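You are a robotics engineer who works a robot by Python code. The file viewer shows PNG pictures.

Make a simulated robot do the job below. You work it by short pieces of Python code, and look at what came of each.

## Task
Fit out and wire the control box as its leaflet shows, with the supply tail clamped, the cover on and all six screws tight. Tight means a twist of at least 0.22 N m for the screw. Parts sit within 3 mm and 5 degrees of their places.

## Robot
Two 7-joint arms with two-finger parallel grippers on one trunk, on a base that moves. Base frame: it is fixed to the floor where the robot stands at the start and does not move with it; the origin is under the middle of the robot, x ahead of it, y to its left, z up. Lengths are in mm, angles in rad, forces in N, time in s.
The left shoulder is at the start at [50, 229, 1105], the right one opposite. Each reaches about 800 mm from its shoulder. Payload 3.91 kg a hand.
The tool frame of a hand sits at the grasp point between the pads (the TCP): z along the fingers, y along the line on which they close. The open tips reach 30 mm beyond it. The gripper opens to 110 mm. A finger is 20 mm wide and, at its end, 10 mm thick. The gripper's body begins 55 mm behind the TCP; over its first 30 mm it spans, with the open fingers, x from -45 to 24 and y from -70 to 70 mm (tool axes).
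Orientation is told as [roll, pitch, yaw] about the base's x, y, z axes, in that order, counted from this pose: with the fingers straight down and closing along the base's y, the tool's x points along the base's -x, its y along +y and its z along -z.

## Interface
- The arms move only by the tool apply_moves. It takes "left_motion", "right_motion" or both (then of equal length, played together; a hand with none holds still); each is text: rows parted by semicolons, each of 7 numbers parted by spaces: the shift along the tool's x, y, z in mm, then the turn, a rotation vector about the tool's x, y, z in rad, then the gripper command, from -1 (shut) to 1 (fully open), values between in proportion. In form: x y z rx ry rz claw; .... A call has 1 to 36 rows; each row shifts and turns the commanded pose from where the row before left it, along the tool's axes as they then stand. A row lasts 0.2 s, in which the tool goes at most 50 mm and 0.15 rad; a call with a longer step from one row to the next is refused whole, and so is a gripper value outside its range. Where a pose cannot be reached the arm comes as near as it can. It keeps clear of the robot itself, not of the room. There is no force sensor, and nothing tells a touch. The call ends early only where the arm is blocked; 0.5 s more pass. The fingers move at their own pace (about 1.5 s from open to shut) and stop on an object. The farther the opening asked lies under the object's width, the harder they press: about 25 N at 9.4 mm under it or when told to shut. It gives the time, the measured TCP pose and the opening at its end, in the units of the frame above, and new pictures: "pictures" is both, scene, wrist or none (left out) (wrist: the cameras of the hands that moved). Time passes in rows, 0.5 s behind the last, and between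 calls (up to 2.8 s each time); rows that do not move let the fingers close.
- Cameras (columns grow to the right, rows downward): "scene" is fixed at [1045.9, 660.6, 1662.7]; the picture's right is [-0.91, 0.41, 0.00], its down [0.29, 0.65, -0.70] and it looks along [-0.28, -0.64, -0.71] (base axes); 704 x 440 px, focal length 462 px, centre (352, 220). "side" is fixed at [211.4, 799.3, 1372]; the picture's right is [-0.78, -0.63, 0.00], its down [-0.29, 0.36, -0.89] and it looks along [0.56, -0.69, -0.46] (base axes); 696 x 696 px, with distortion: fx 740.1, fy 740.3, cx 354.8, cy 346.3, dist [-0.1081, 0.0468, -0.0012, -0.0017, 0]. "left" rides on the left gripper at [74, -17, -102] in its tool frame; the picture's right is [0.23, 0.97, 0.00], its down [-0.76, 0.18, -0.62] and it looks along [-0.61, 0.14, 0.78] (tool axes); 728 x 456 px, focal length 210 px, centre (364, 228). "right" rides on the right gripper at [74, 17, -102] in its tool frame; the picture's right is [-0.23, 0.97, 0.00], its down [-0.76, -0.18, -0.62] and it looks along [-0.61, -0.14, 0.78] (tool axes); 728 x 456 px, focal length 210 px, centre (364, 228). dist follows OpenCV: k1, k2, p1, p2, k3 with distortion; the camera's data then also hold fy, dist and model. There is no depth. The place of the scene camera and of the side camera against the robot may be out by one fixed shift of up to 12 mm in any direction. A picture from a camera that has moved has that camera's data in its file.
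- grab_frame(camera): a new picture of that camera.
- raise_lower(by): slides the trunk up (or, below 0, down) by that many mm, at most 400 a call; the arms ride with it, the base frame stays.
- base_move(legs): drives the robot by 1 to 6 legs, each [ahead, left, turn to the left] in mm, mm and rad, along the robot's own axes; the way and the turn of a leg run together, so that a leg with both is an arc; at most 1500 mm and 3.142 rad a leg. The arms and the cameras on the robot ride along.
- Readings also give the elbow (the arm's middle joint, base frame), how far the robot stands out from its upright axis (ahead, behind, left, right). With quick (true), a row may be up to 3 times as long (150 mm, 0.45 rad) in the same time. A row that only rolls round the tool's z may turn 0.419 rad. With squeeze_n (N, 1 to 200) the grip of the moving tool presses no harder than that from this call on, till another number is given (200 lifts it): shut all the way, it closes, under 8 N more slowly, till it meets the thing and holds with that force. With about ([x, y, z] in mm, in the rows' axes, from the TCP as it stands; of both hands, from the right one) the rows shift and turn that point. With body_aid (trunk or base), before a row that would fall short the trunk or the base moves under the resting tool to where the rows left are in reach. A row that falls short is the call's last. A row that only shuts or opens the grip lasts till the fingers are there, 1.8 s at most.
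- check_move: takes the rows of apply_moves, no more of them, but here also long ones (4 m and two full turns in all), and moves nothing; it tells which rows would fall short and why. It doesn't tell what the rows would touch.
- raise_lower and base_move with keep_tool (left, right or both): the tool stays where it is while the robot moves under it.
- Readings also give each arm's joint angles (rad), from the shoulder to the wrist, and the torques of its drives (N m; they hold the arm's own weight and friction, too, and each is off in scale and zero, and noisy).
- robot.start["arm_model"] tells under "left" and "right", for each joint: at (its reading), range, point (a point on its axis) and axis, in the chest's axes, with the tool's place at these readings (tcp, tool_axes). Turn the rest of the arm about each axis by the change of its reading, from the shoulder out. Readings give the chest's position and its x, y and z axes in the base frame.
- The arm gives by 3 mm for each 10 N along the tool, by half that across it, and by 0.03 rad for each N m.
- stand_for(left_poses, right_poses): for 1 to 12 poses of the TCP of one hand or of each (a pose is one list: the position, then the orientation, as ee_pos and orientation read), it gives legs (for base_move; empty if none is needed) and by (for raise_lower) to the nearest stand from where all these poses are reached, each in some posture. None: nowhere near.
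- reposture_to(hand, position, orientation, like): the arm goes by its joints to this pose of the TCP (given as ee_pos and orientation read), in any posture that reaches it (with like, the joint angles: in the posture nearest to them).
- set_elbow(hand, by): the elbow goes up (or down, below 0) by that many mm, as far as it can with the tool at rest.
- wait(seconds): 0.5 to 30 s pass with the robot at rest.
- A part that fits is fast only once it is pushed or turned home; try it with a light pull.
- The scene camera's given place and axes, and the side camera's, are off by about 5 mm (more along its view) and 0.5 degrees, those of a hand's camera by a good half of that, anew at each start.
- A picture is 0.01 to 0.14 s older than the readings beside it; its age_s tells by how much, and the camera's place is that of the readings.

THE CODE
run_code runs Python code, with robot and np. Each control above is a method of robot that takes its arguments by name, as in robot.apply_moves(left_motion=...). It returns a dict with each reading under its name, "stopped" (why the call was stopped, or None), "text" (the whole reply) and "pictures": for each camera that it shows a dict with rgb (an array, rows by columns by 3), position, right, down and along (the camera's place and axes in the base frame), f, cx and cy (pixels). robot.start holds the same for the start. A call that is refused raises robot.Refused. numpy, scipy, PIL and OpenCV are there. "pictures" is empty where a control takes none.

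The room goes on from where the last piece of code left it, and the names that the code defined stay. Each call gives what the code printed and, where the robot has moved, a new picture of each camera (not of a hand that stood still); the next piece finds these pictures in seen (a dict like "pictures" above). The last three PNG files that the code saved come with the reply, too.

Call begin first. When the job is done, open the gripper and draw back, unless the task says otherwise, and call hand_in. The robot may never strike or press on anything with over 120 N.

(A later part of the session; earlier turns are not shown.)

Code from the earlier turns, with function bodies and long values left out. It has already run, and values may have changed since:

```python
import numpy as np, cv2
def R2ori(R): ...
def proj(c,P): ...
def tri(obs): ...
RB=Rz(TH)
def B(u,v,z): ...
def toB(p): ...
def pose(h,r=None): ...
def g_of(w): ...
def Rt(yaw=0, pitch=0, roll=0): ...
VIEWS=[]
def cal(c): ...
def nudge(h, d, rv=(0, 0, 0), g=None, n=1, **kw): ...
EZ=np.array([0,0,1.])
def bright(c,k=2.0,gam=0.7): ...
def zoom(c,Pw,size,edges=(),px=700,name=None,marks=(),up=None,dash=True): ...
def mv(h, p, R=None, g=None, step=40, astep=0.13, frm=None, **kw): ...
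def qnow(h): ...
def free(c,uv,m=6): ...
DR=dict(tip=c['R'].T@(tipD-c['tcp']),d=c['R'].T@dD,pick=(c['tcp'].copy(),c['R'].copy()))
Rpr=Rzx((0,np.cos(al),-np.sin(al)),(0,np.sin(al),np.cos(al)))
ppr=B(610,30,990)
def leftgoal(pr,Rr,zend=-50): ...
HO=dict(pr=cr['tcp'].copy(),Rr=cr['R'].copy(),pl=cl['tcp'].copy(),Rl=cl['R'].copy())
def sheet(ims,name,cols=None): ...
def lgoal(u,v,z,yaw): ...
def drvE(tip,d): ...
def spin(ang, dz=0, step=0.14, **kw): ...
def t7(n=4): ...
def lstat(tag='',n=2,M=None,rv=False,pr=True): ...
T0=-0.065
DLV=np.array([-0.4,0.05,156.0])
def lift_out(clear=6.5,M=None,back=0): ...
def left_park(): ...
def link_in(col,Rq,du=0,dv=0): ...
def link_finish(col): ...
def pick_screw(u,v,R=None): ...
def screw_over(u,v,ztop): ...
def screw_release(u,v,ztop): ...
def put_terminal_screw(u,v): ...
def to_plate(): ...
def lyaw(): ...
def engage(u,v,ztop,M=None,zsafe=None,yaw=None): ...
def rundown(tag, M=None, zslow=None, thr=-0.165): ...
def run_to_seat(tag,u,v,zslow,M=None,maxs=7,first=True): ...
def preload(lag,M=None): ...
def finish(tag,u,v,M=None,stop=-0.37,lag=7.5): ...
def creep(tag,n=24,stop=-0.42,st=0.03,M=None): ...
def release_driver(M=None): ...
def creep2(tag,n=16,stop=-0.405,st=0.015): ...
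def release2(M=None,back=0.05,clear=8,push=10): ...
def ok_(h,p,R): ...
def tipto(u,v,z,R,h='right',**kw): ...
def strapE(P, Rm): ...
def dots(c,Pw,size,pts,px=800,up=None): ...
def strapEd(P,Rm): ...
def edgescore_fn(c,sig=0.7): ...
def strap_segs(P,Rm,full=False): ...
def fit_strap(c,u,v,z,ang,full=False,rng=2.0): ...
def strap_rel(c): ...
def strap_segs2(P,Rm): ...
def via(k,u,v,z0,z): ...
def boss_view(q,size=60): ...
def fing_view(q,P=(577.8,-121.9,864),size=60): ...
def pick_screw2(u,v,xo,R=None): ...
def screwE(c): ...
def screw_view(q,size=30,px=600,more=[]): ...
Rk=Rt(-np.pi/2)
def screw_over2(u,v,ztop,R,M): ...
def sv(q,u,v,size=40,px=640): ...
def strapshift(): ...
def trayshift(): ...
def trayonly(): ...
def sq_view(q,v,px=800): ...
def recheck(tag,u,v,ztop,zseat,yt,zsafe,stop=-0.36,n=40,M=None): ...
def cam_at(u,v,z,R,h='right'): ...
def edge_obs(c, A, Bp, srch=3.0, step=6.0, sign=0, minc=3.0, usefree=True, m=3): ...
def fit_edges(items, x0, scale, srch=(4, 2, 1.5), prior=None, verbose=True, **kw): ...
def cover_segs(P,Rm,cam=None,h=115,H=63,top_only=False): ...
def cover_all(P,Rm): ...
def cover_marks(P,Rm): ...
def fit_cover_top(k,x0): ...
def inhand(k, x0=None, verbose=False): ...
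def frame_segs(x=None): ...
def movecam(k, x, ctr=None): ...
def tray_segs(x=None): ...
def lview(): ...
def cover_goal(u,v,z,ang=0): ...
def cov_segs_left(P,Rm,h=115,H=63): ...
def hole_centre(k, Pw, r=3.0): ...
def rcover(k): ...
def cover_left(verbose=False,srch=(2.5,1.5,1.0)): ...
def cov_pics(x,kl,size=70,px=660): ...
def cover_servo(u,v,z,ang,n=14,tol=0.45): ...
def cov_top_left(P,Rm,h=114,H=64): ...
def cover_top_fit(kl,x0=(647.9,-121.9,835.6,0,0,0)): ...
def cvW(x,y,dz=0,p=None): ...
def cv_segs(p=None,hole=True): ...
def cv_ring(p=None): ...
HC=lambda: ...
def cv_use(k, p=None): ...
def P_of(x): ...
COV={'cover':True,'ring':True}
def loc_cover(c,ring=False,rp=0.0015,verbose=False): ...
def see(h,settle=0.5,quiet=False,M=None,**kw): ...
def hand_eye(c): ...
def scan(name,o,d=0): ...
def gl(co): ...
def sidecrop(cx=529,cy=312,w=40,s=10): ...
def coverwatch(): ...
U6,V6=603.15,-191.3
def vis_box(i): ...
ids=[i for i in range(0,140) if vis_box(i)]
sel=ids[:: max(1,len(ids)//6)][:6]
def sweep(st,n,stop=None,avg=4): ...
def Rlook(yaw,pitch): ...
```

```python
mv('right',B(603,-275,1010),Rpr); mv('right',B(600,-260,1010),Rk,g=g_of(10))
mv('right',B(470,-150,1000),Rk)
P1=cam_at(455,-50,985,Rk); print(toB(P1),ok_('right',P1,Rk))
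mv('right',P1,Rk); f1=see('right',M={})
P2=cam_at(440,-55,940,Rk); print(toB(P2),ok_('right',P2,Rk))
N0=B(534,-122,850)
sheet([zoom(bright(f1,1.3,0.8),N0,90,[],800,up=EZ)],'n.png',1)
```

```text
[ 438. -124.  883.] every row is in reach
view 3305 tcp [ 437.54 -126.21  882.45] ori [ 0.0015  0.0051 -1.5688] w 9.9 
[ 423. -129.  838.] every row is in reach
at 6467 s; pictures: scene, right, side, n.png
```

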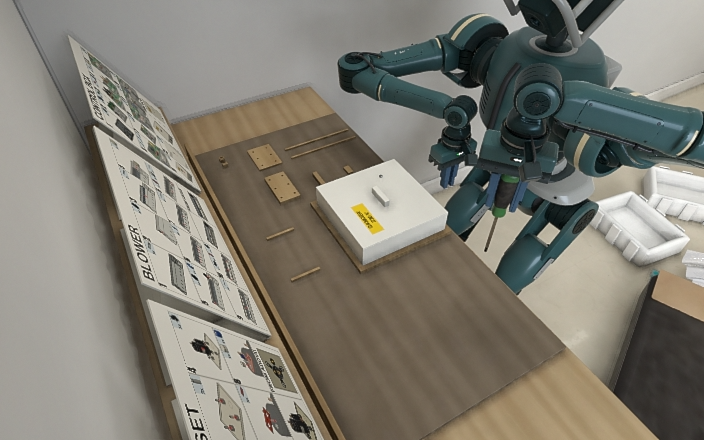

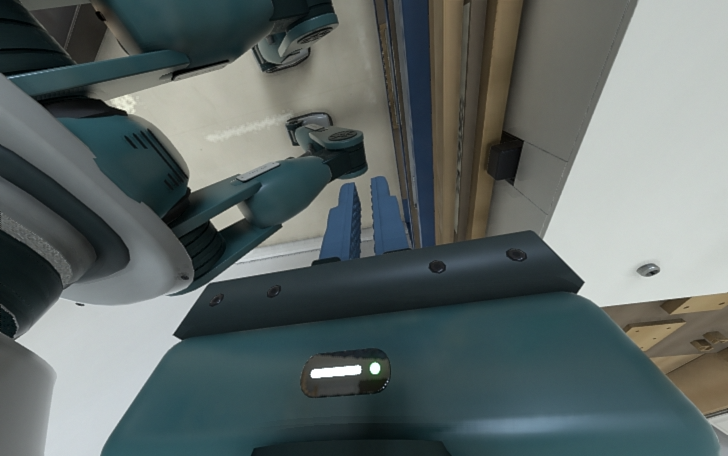

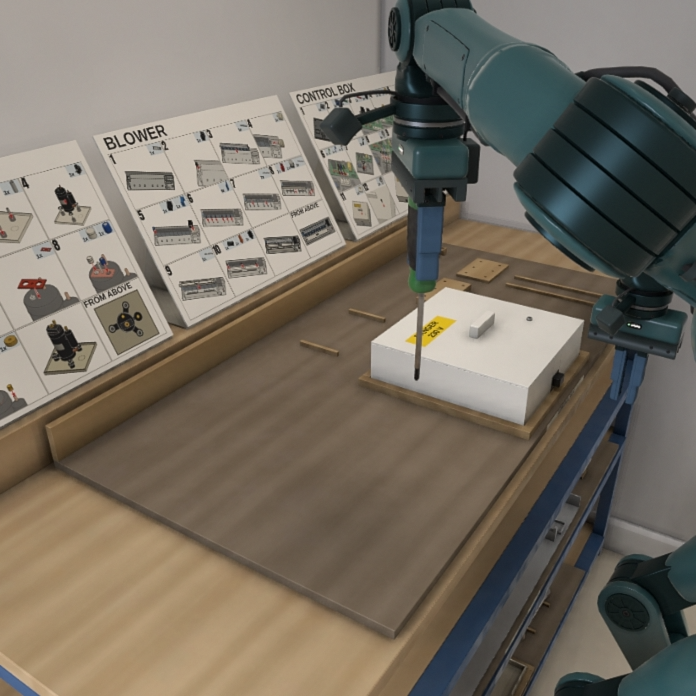

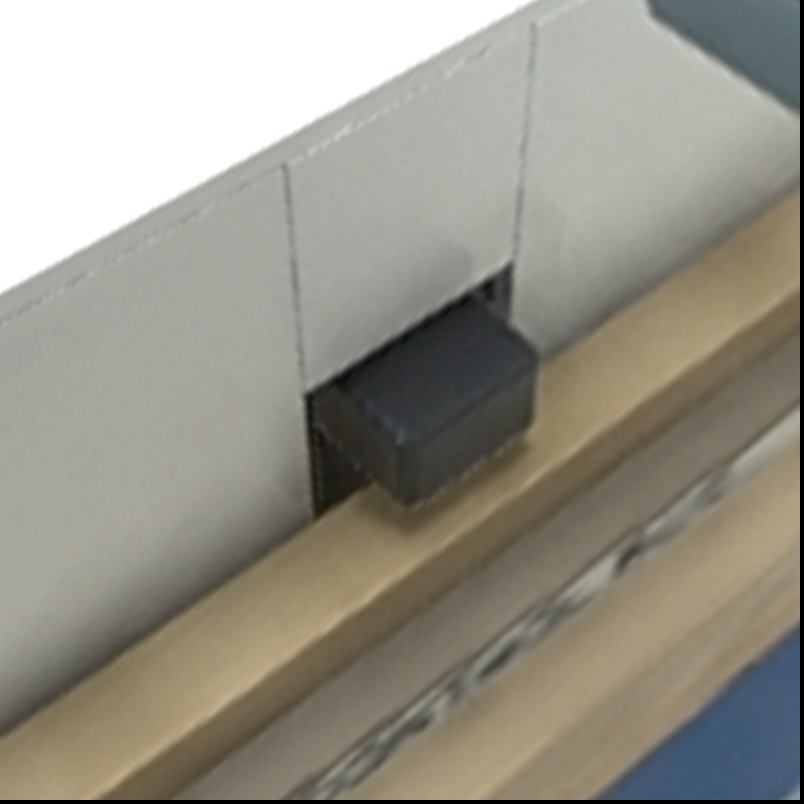

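```python
P2=cam_at(450,-75,935,Rk); print(toB(P2),ok_('right',P2,Rk))
mv('right',P2,Rk,step=20); f2=see('right',M={})
P3=cam_at(445,-85,900,Rk); print(toB(P3),ok_('right',P3,Rk), qnow('right').round(2))
print(robot.wait(seconds=0.5)['text'][:900])
sheet([zoom(bright(f2,1.5,0.7),N0+[0,0,8],60,[],800,up=EZ)],'n.png',1)
```

```text
[ 433. -149.  833.] every row is in reach
view 3306 tcp [ 432.91 -148.72  833.48] ori [-0.0036 -0.0039 -1.5698] w 9.9 
[ 428. -159.  798.] every row is in reach [ 1.4   0.41 -1.78  2.41 -1.88  1.5   0.45]
t: 6469.4
left_ee_pos: [576.7, 233.4, 1129.3]
left_orientation: [0.004, 0.002, -2.339]
left_gripper_width: 29.1
left_joint angles: [2.559, 0.915, -2.112, 1.848, -0.963, 1.7, 1.511]
left_joint torques: [8.04, -5.76, 4.33, -3.06, 0.05, 0.32, -0.05]
left_elbow: [341.1, 414.9, 1270.3]
right_ee_pos: [447.5, -101.4, 834.8]
right_orientation: [-0.005, -0.004, -1.465]
right_gripper_width: 9.9
right_joint angles: [1.4, 0.41, -1.785, 2.407, -1.881, 1.504, 0.45]
right_joint torques: [9.59, -0.22, 4.9, 0.87, 0.0, 0.04, -0.11]
right_elbow: [586.9, -362.7, 1049.9]
trunk travel left (down, up): [-325.0, 178.0]
robot x, y, heading: [219.8, -64.1, 0.104]
stands out: [454.0, 295.0, 536.0, 400.0]
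chest position: [219.0, -65.9, 1104.6]
chest axes: [[0.9946, 0.1038, -0.0001], [-0.1038, 0.9946, 0.0], [0.0001, 0.0, 1.0]]
at 6469 s; pictures: scene, right, side, n.png
```

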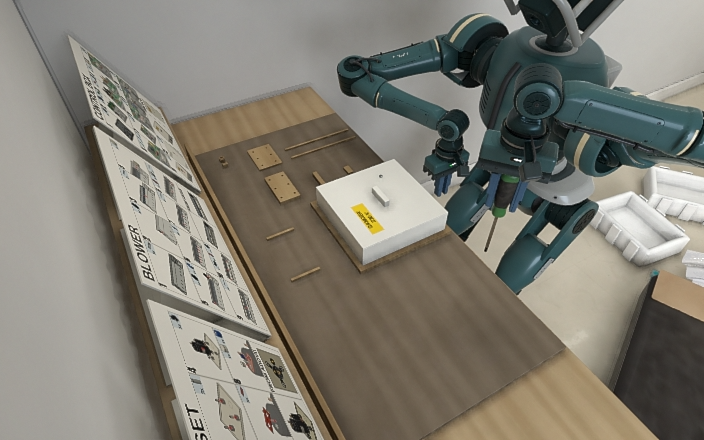

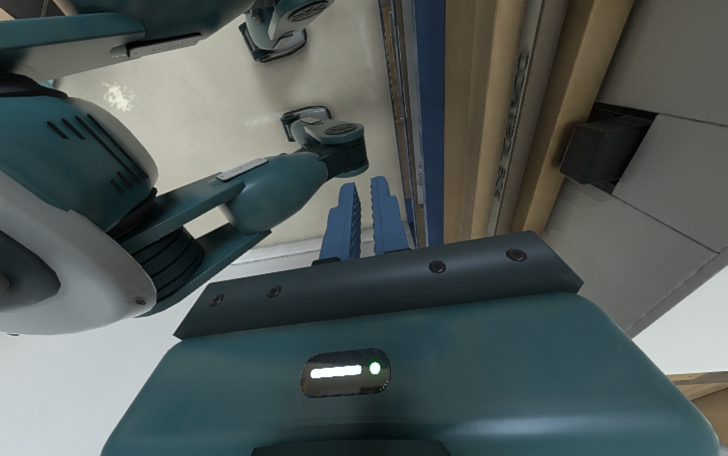

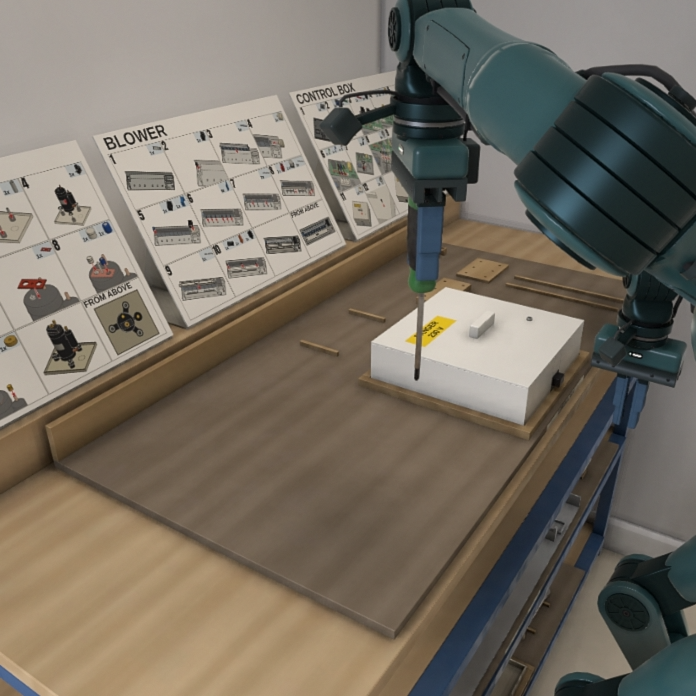

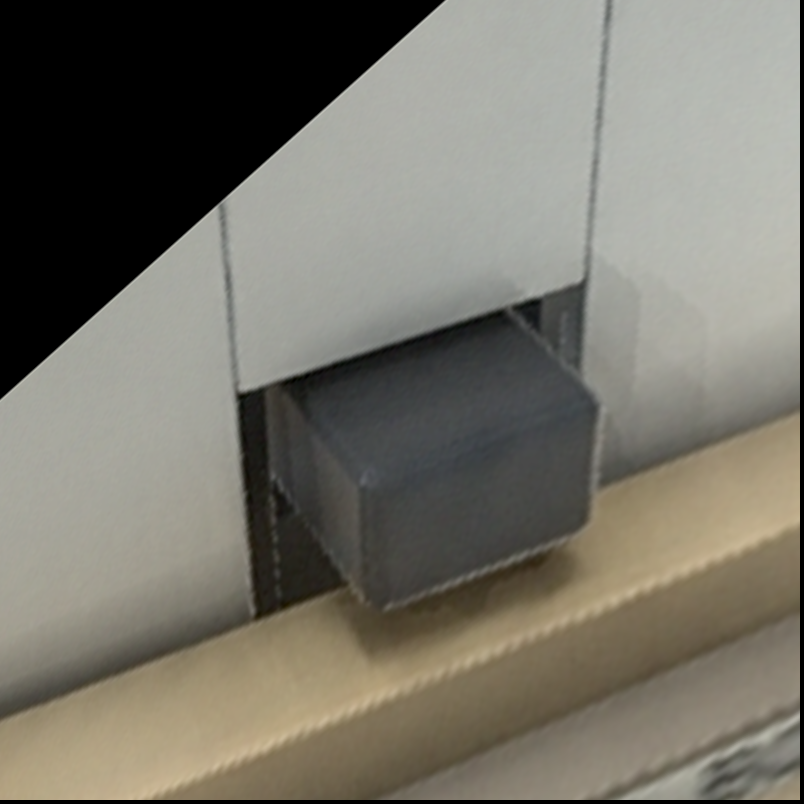

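```python
def front_segs(x):
    uf,v1,v2,zn, ub,b1,b2,zt,zb = x[:9]
    S=[(B(uf,v1+1,zn),B(uf,v2-1,zn)),(B(uf,v1,zn-14),B(uf,v1,zn-1)),(B(uf,v2,zn-10),B(uf,v2,zn-1))]
    S+=[(B(ub,b1+1,zt),B(ub,b2-1,zt)),(B(ub,b1+1,zb),B(ub,b2-1,zb)),(B(ub,b1,zb+1),B(ub,b1,zt-1)),(B(ub,b2,zb+1),B(ub,b2,zt-1)),
        (B(ub+1,b1,zt),B(uf,b1,zt)),(B(ub+1,b2,zt),B(uf,b2,zt)),(B(ub+1,b2,zb),B(uf-2,b2,zb))]
    return S
# rough start from hand-picked corners in the two zooms
def zray(k,Pw,size,px,xy,up=EZ):
    a=Pw-k['position']; D=np.linalg.norm(a); a/=D; r=np.cross(a,up); r/=np.linalg.norm(r); d=np.cross(a,r)
    return proj(k,Pw+r*(xy[0]-px/2)*size/px+d*(xy[1]-px/2)*size/px)[0]
pts={'nL':((305,395),(240,393)),'nR':((513,262),(585,280)),'bTL':((400,443),(365,480)),'bTR':((538,358),(600,400)),'bBL':((410,508),(378,610)),'bBR':((533,425),(592,532))}
for n_,(a,b) in pts.items():
    P,e=tri([(f1,zray(f1,N0,90,800,a)),(f2,zray(f2,N0+[0,0,8],60,800,b))]); print(n_,toB(P).round(1),np.round(e,2))
```

```text
nL [ 531.3 -107.8  865.7] [0.44 0.44]
nR [ 530.8 -135.4  866.2] [0.33 0.33]
bTL [ 522.2 -112.5  862.9] [0.43 0.43]
bTR [ 520.5 -129.8  864.2] [0.5 0.5]
bBL [ 521.8 -113.4  850.7] [0.22 0.22]
bBR [ 521.7 -131.3  850.2] [0.35 0.35]
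at 6469 s; pictures: none, as the robot has not moved
```

```python
xx=fit_edges([(f1,front_segs),(f2,front_segs)],[531,-135.4,-107.8,866,521.6,-130.8,-112.8,863.5,850.4],np.ones(9),srch=(3,2,1.3),step=1.5)
print(xx.round(2))
sheet([zoom(bright(k,1.5,0.7),N0+[0,0,8],60,[front_segs(xx)],700,up=EZ) for k in (f1,f2)],'n.png',2)
mv('right',B(436,-149,900),Rk,step=25); mv('right',B(470,-150,1000),Rk)
```

```text
edges 0.0:17(+0.03) 0.1:6(-0.02) 0.3:3(-0.69) 0.4:11(+0.04) 0.5:7(-0.54) 0.7:5(-0.65) 0.8:4(-0.13) 0.9:2(+0.52) 1.0:17(+0.00) 1.2:6(-0.02) 1.4:10(-0.04) 1.5:7(+0.09) 1.6:7(-0.04) 1.7:5(+0.17) 1.8:4(+0.03) mad 0.10
[ 530.53 -134.99 -107.44  866.23  521.54 -130.95 -112.06  862.76  850.14]
at 6473 s; pictures: scene, right, side, n.png
```

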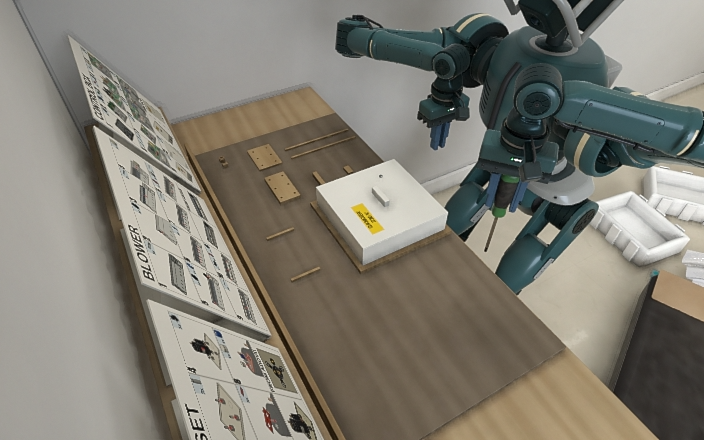

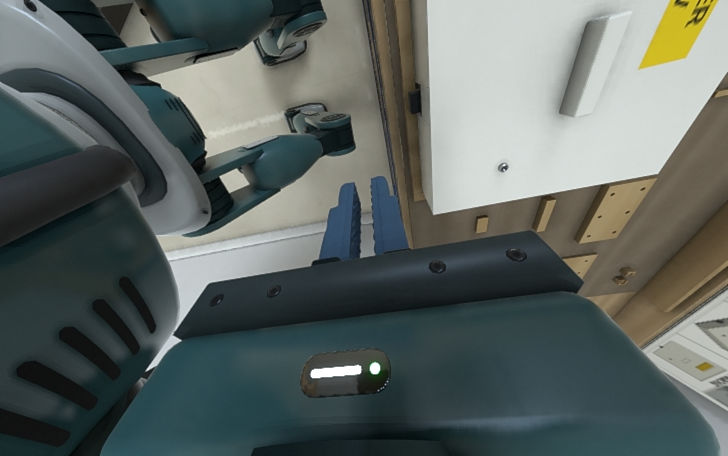

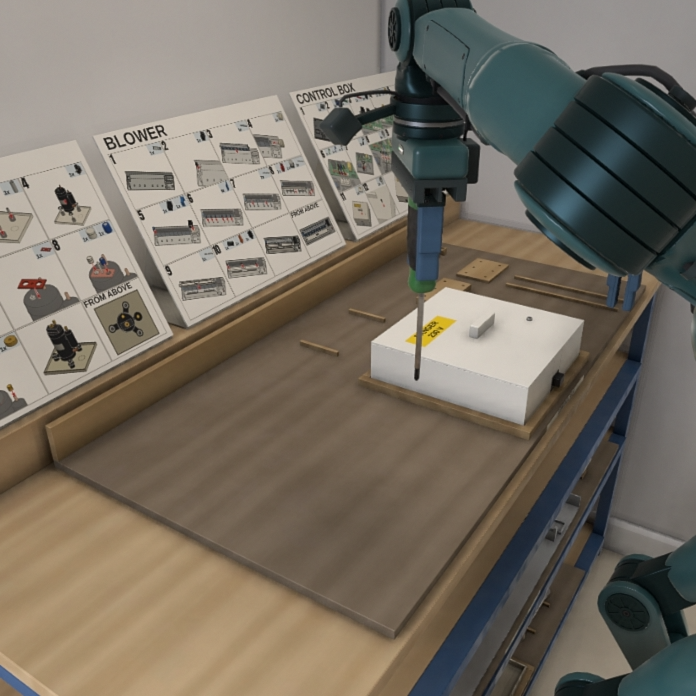

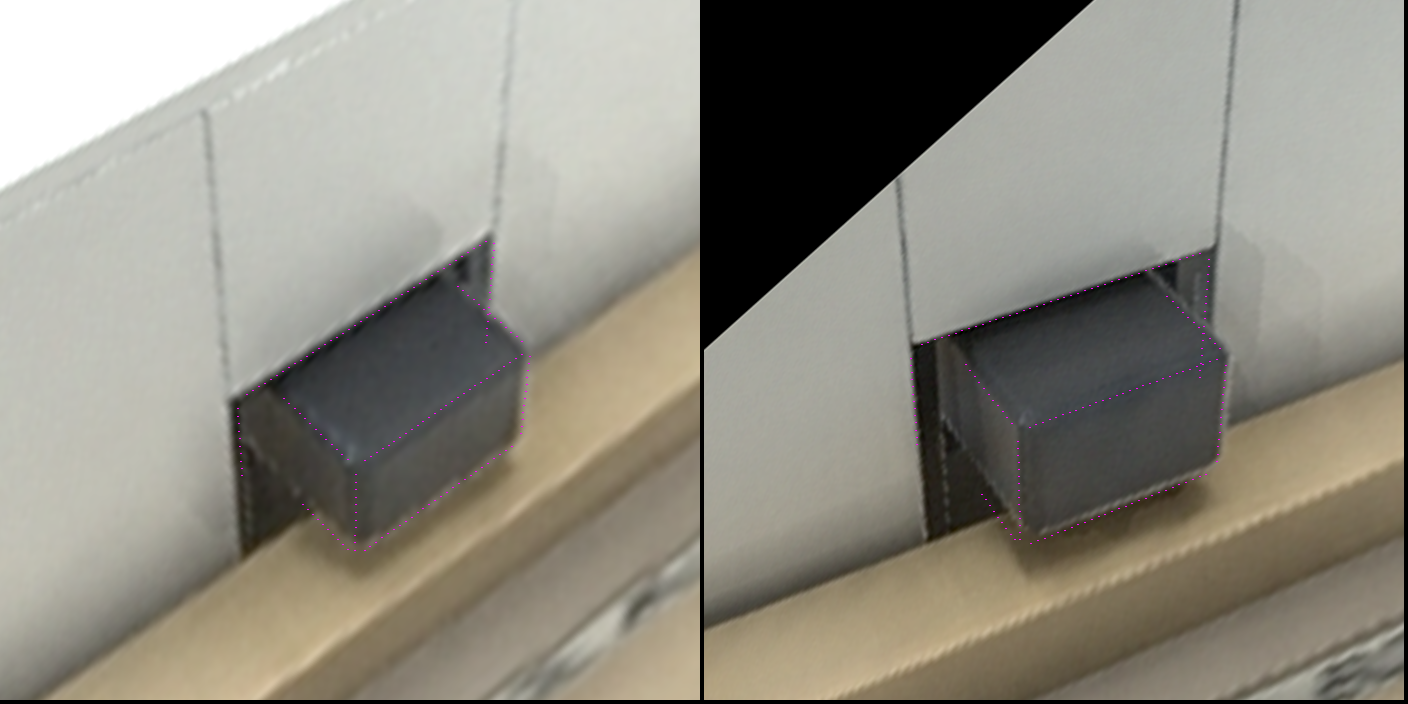

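```python
mv('right',B(600,-260,1010),Rk,g=g_of(70)); mv('right',B(603,-275,1010),Rpr); mv('right',B(603,-275,990),Rpr)
REFC=see('right'); print(lyaw())
mv('left',*lgoal(603,20,965,3.84),step=30)
mv('left',*lgoal(U6,V6,950,3.84),step=30)
r=engage(U6,V6,902.8,M=COV,zsafe=940,yaw=3.84)
preload(7,COV); r=lstat('c6',n=3); print(coverwatch())
```

```text
view 3307 tcp [ 601.94 -273.92  988.03] ori [ 0.0017  1.0722 -1.5722] w 69.2 cov174 dev [ 0.5  0.4 -1.6] rot [ 1. -1.  1.] n{1: 45, 2: 45, 3: 34, 4: 6, 5: 19, 6: 6, 7: 19}
3.8391853071795863
lservo it 2 err [-0.08 -0.18 -0.13] tilt [-0.0069  0.0031] cov98 dev [0.7 1.2 0.2] rot [1. 0. 2.] n{0: 36, 1: 14, 2: 3, 3: 38, 4: 4, 5: 0, 6: 0, 7: 3}
lservo it 5 err [-0.17  0.31  0.04] tilt [-0.0058  0.0037] cov94 dev [-0.1  1.  -0.5] rot [1. 0. 1.] n{0: 34, 1: 13, 2: 2, 3: 38, 4: 4, 5: 0, 6: 0, 7: 3}
down [904.1, 902.7, 901.4, 901.1, 900.0, 899.5, 898.3, 898.3, 898.3] at [ 602.47 -192.28  898.26] lag 4.6 F [-0.6 -2.5  6.9]
c6 yaw 3.84 q7 1.96 vis [ 602.5  -192.26  898.23] lag 7.0 t7 -0.053 w 29.1
[[0.4, -0.1, -0.3]]
at 6506 s; pictures: scene, right, left, side
```

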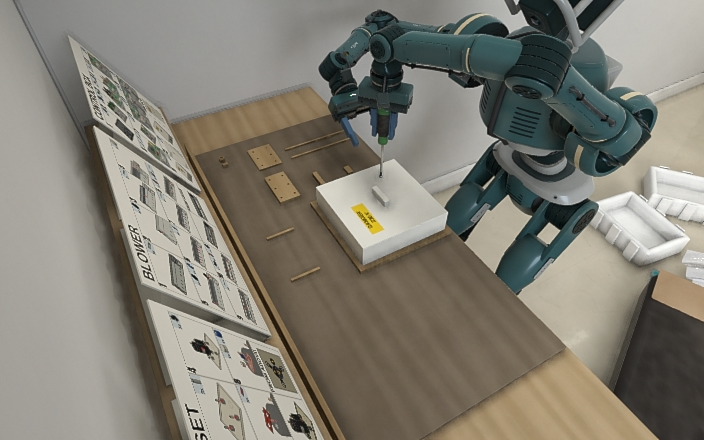

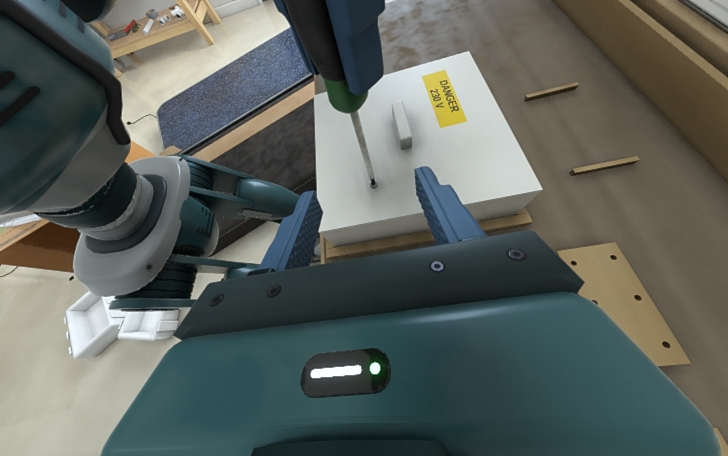

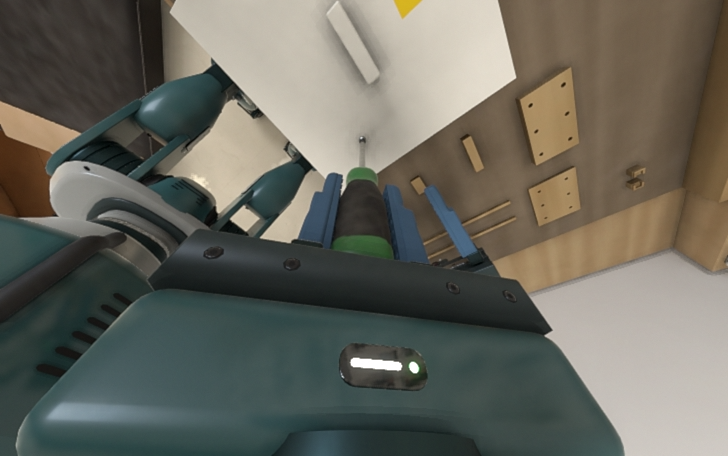

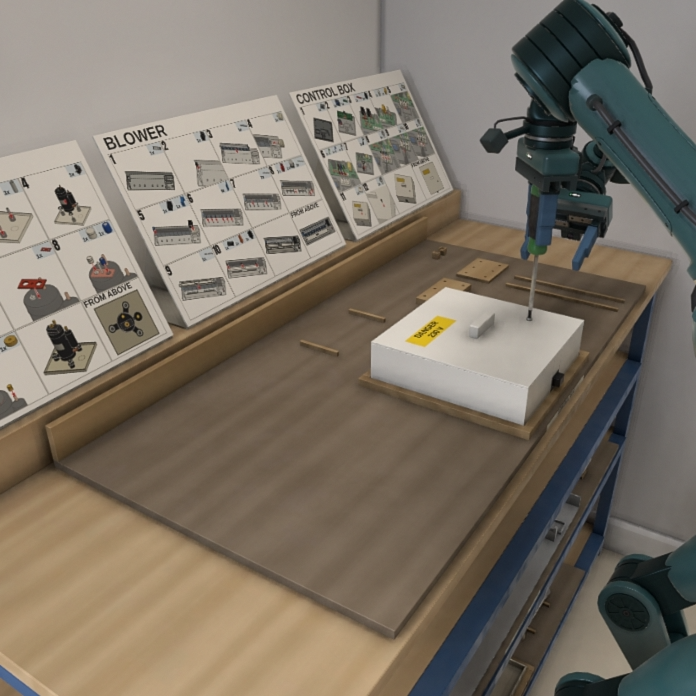

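```python
o1=sweep(0.1,6,stop=0.2,avg=6)
o=[]; prev=0
for it in range(26):
    spin(0.04 if prev<0.33 else 0.025); x=-(t7(7)[0][6]-T0); o.append((round(lyaw(),3),round(float(x),3)))
    if x>0.5: break
    prev=x
print(o); r=lstat('c6',n=3); print(coverwatch())
```

```text
[(3.74, 0.02), (3.64, -0.01), (3.54, -0.03), (3.44, -0.01), (3.34, -0.02), (3.24, -0.03)]
[(3.201, 0.035), (3.168, 0.054), (3.124, 0.054), (3.085, 0.054), (3.048, 0.024), (3.007, 0.078), (2.967, 0.139), (2.929, 0.135), (2.888, 0.174), (2.849, 0.242), (2.811, 0.266), (2.775, 0.292), (2.737, 0.358), (2.713, 0.365), (2.684, 0.386), (2.667, 0.406), (2.638, 0.428), (2.616, 0.401), (2.586, 0.411), (2.566, 0.411), (2.543, 0.604)]
c6 yaw 2.55 q7 0.77 vis [ 602.41 -191.33  898.  ] lag 6.7 t7 -0.660 w 29.1
[[0.3, -0.2, -0.3]]
at 6617 s; pictures: scene, left, side
```

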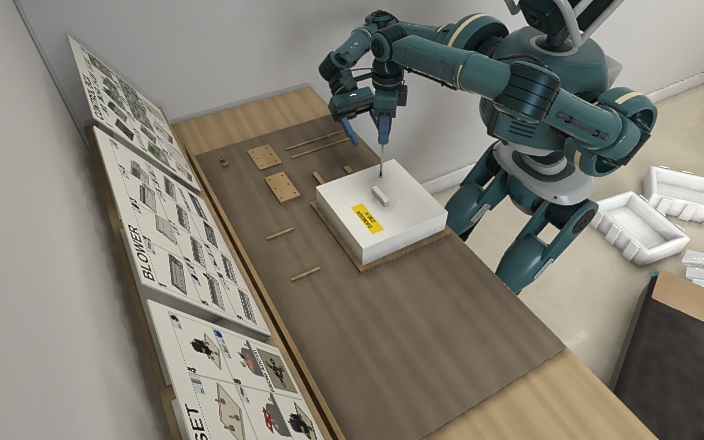

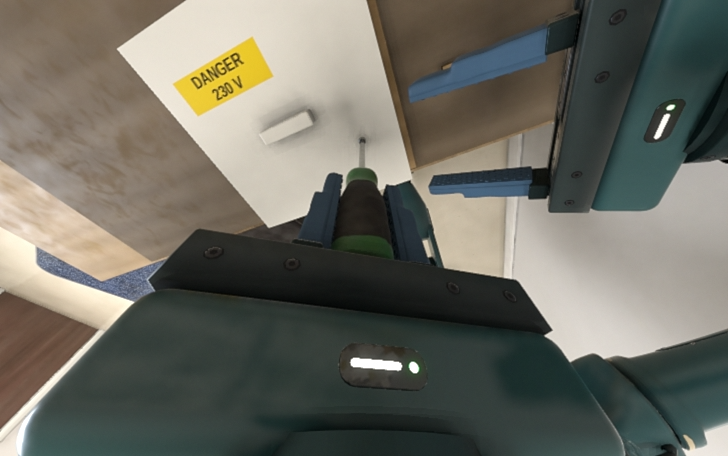

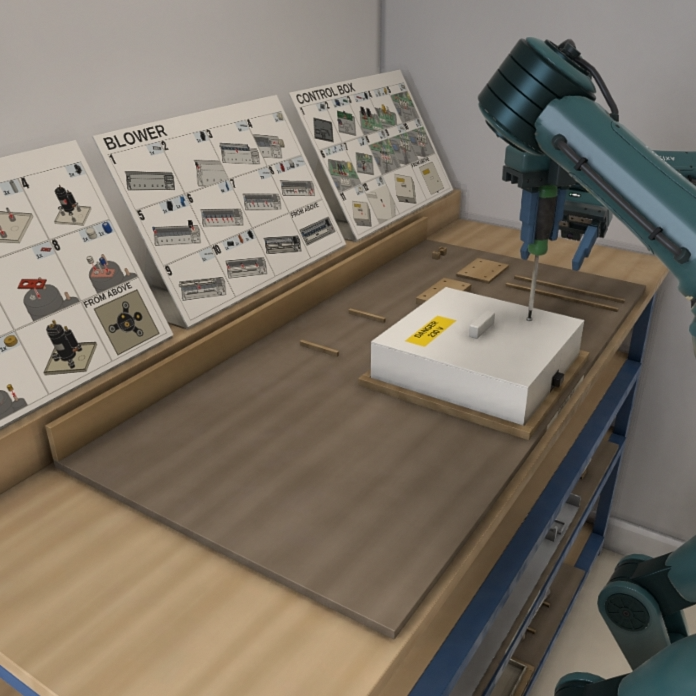

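```python
release2(COV,back=0.06,push=0)
print(lyaw(),coverwatch())
nudge('left',(0,0,55),n=4)
cr=see('right'); cl=see('left')
S6=B(U6,V6,902.5)
sheet([zoom(cr,S6,36,[],500,up=EZ),zoom(cl,S6,36,[],500),sidecrop(w=30,s=14)],'s6.png',3)
```

```text
unload [-0.58, -0.27, -0.03, 0.06]
rise [899.7, 900.5, 901.7, 903.6] watch [[-0.0, -0.1, -0.1]]
2.6350000000000002 [[-0.0, -0.1, -0.1]]
view 3343 tcp [ 601.98 -273.73  988.17] ori [ 0.0016  1.0717 -1.5704] w 69.2 cov173 dev [ 0.6  2.1 -1.2] rot [ 2. -1.  1.] n{1: 45, 2: 44, 3: 34, 4: 6, 5: 19, 6: 6, 7: 19}
view 3344 tcp [ 602.45 -188.94 1121.92] ori [ 0.0059 -0.0026  2.6367] w 29.1 cov168 dev [-0.3  2.1 -0.6] rot [-1. -1.  3.] n{0: 36, 1: 12, 2: 45, 3: 25, 4: 6, 5: 19, 6: 6, 7: 19}
at 6641 s; pictures: scene, left, side, s6.png
```

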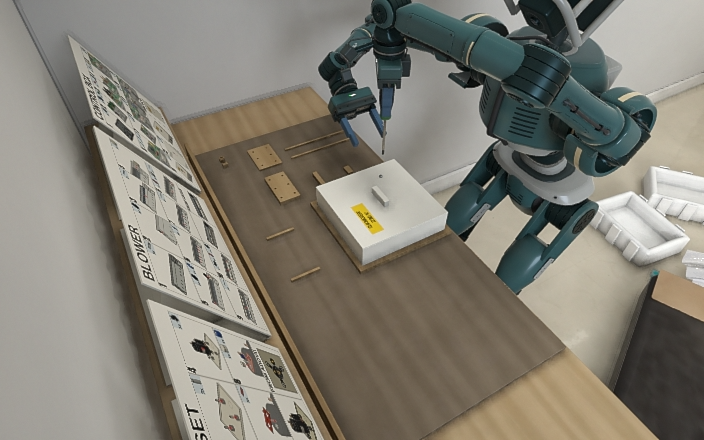

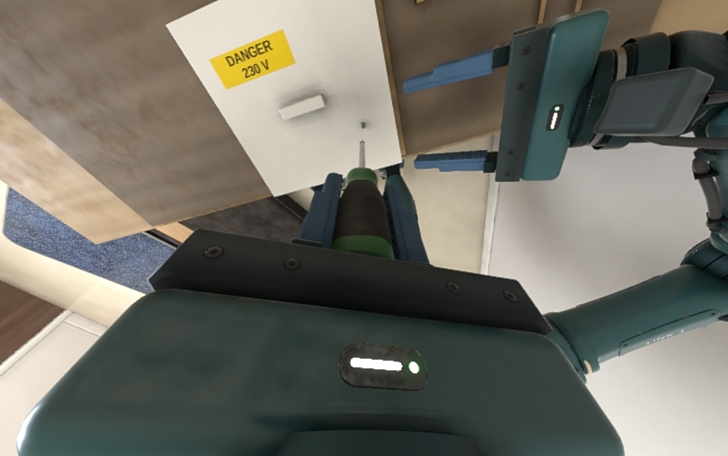

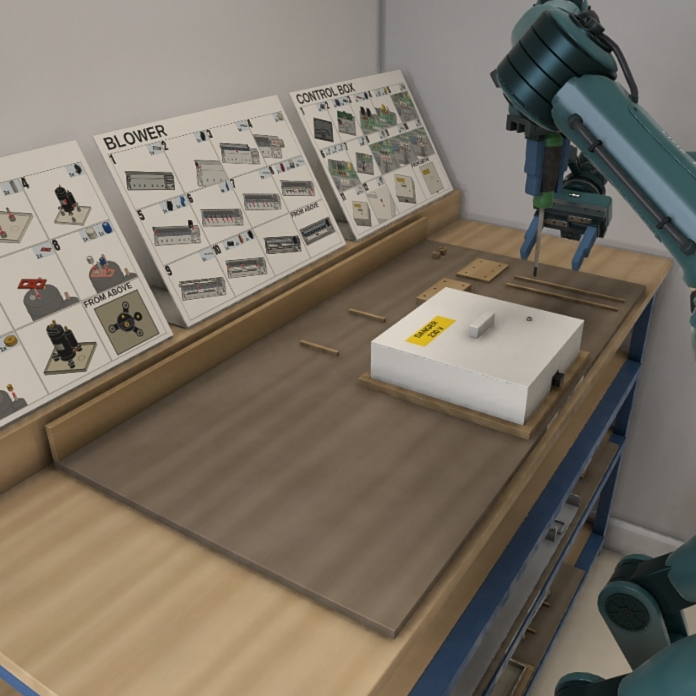

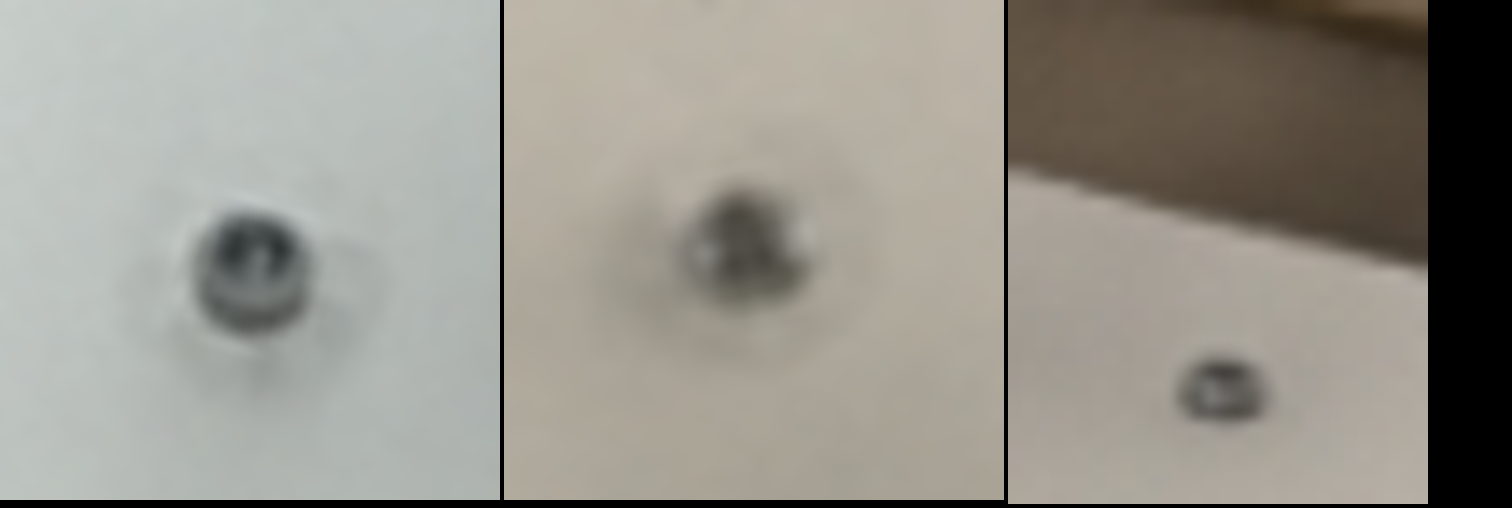

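```python
left_park()
spin(lyaw()-0.0)
print(lyaw(),toB(pose('left')[0]),qnow('left').round(2))
print('ppr',ppr if np.size(ppr)==3 else None, toB(np.array(ppr)), 'HO pr',toB(HO['pr']),'pl',toB(HO['pl']))
PR=B(610,45,1020); PL,RL=leftgoal(PR,Rpr,zend=-49)
print('left goal',toB(PL).round(1),R2ori(RB.T@RL).round(3),'tip',toB(PR+Rpr@DR['tip']).round(1), toB(PL+RL@DLV).round(1))
print(ok_('left',PL,RL)); print(ok_('right',PR,Rpr)); print(ok_('right',PR-Rpr[:,2]*45,Rpr))
```

```text
-0.0029999999999999897 [ 598.82313595  170.07572387 1130.1       ] [ 2.18  0.97 -1.62  1.84 -1.11  1.91 -2.21]
ppr [603.49624821  93.76714987 990.        ] [610.  30. 990.] HO pr [611.78436367  29.44122087 989.13322831] pl [ 611.30857179   86.77175028 1034.80869765]
left goal [ 610.5  101.3 1066.1] [-0.5  0.   0. ] tip [610.5  26.5 929.2] [610.9  26.6 929.2]
every row is in reach
every row is in reach
every row is in reach
at 6649 s; pictures: scene, left, side
```

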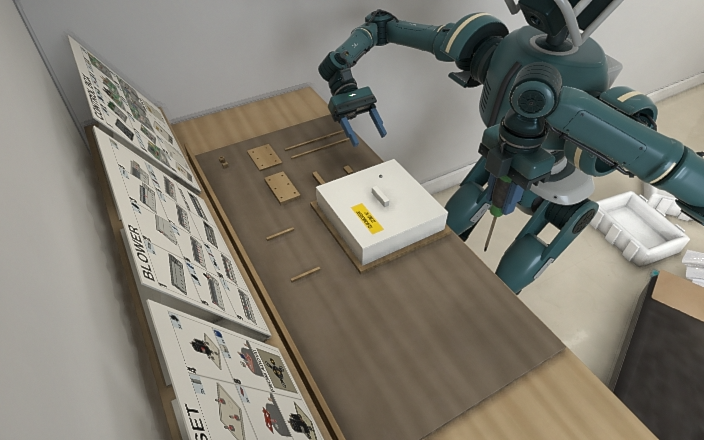

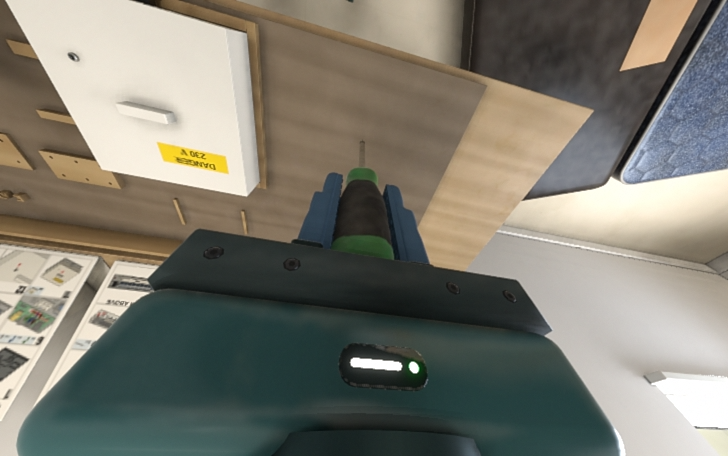

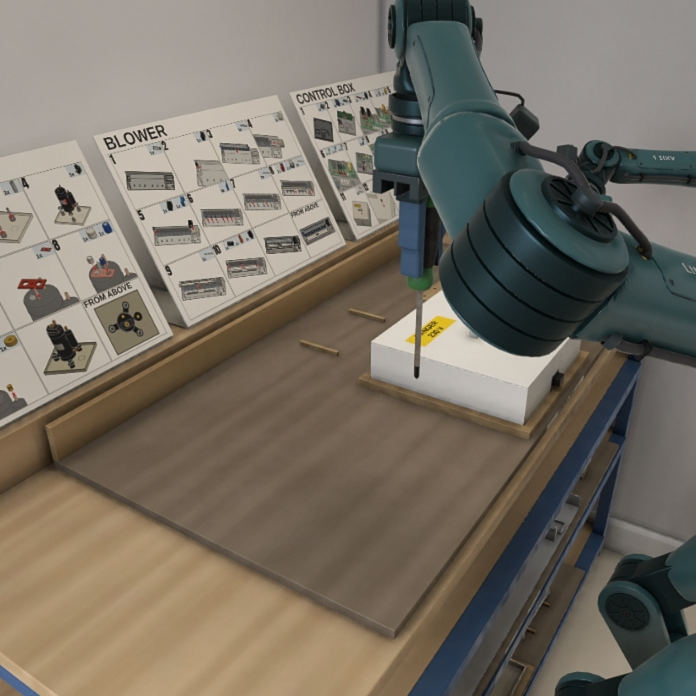

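```python
mv('left',PL,RL,step=25,astep=0.1)
mv('right',B(605,-200,1040),Rpr,g=g_of(40))
mv('right',PR-Rpr[:,2]*45,Rpr,step=30)
cl=see('left',M={}); cr=see('right',M={})
tipw=cl['tcp']+cl['R']@DLV; dw=-(cl['R']@np.array([0,0,1.]))
print('tip in right tool',(cr['R'].T@(tipw-cr['tcp'])).round(1),'dir',(cr['R'].T@dw).round(3))
G=tipw+dw*88.5
sheet([zoom(bright(cr,1.2,0.85),G,150,[drvE(tipw,dw)],700),zoom(bright(cl,1.2,0.85),G,150,[drvE(tipw,dw)],700)],'ho.png',2)
```

```text
view 3345 tcp [ 610.25  100.62 1067.82] ori [-0.4955  0.0015 -0.0027] w 29.1 
view 3346 tcp [ 610.27    3.51 1045.24] ori [ 0.002   1.0745 -1.5682] w 40.1 
tip in right tool [-89.9  -0.1  74.8] dir [ 1.     0.004 -0.001]
at 6656 s; pictures: scene, right, left, side, ho.png
```

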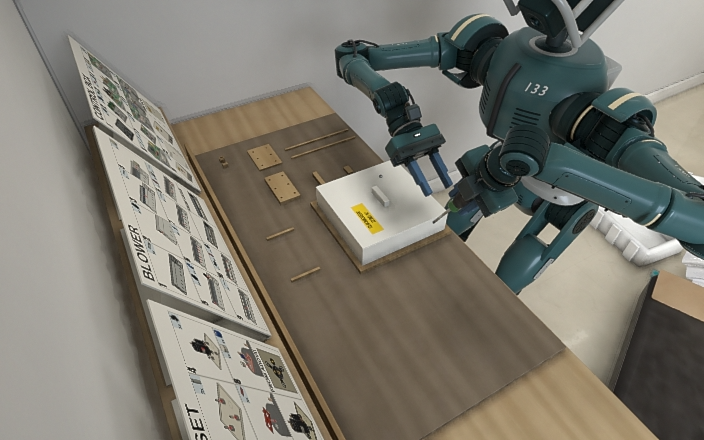

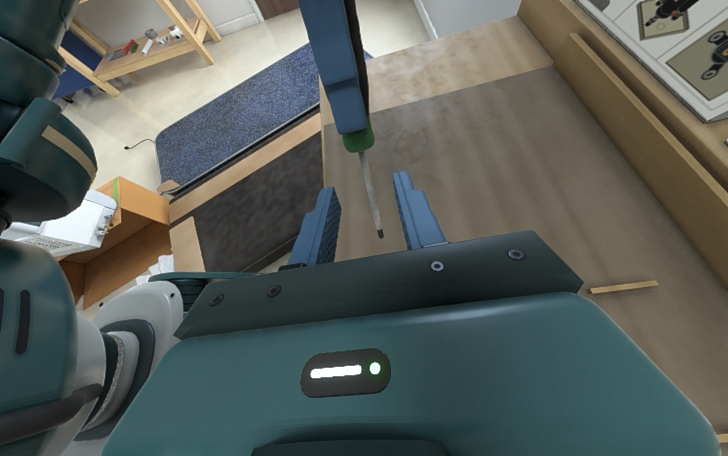

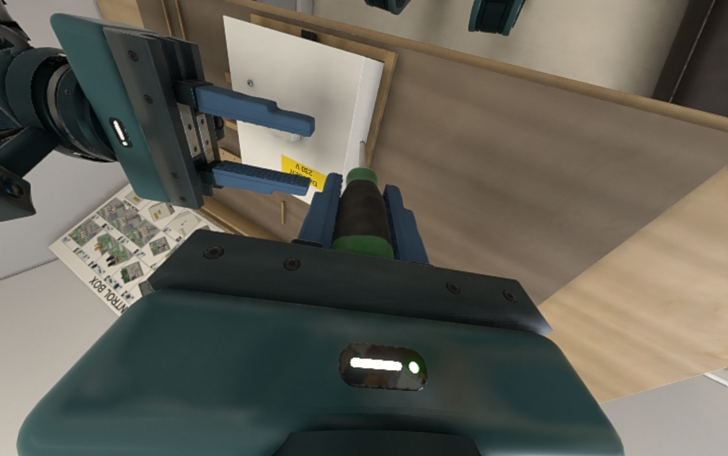

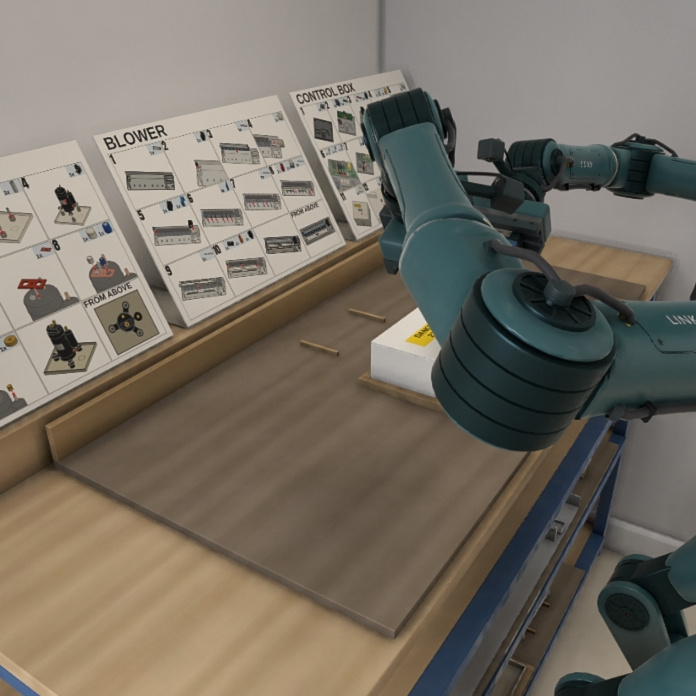

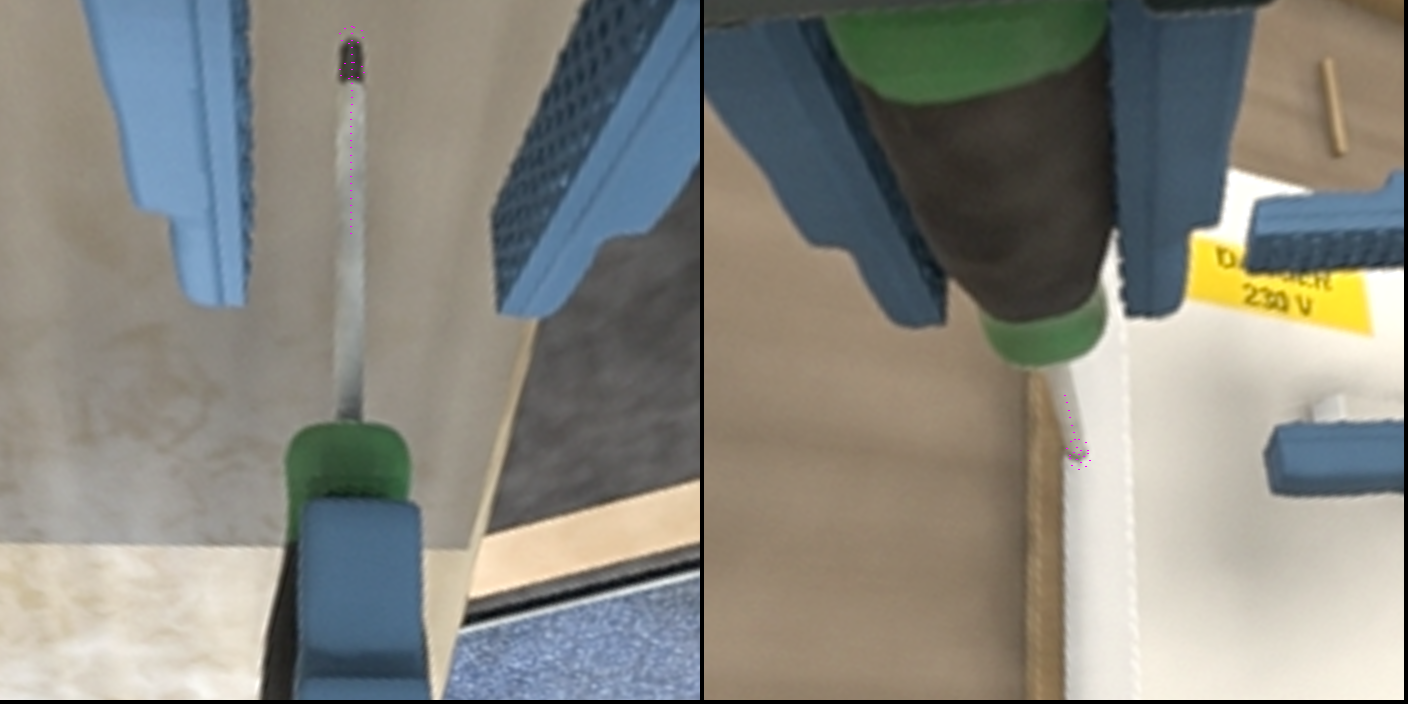

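```python
def tip_in_right():
    cl=see('left',M={},quiet=True); cr=see('right',M={},quiet=True)
    tipw=cl['tcp']+cl['R']@DLV; dw=-(cl['R']@np.array([0,0,1.]))
    o=cr['R'].T@(tipw-cr['tcp']); d=cr['R'].T@dw; g=o+d*(-o[0]/d[0])
    print('tip',o.round(1),'shaft at fingers',g.round(1)); return cl,cr,tipw,dw,o,g
for it in range(2):
    cl,cr,tipw,dw,o,g=tip_in_right()
    e=np.array([o[0]+88.5,g[1]-0.2,g[2]-24.5])
    nudge('right',toB(cr['R']@e),n=max(2,int(np.linalg.norm(e)/8)))
cl,cr,tipw,dw,o,g=tip_in_right()
G=tipw+dw*88.5
sheet([zoom(bright(cr,1.2,0.85),G,110,[drvE(tipw,dw)],700),zoom(bright(cl,1.2,0.85),G,110,[drvE(tipw,dw)],700)],'ho.png',2)
```

```text
tip [-89.9  -0.2  74.7] shaft at fingers [ 0.   0.2 74.7]
tip [-88.8   1.4  24.4] shaft at fingers [ 0.   1.8 24.3]
tip [-89.6   0.2  23.8] shaft at fingers [ 0.   0.5 23.7]
at 6661 s; pictures: scene, right, side, ho.png
```

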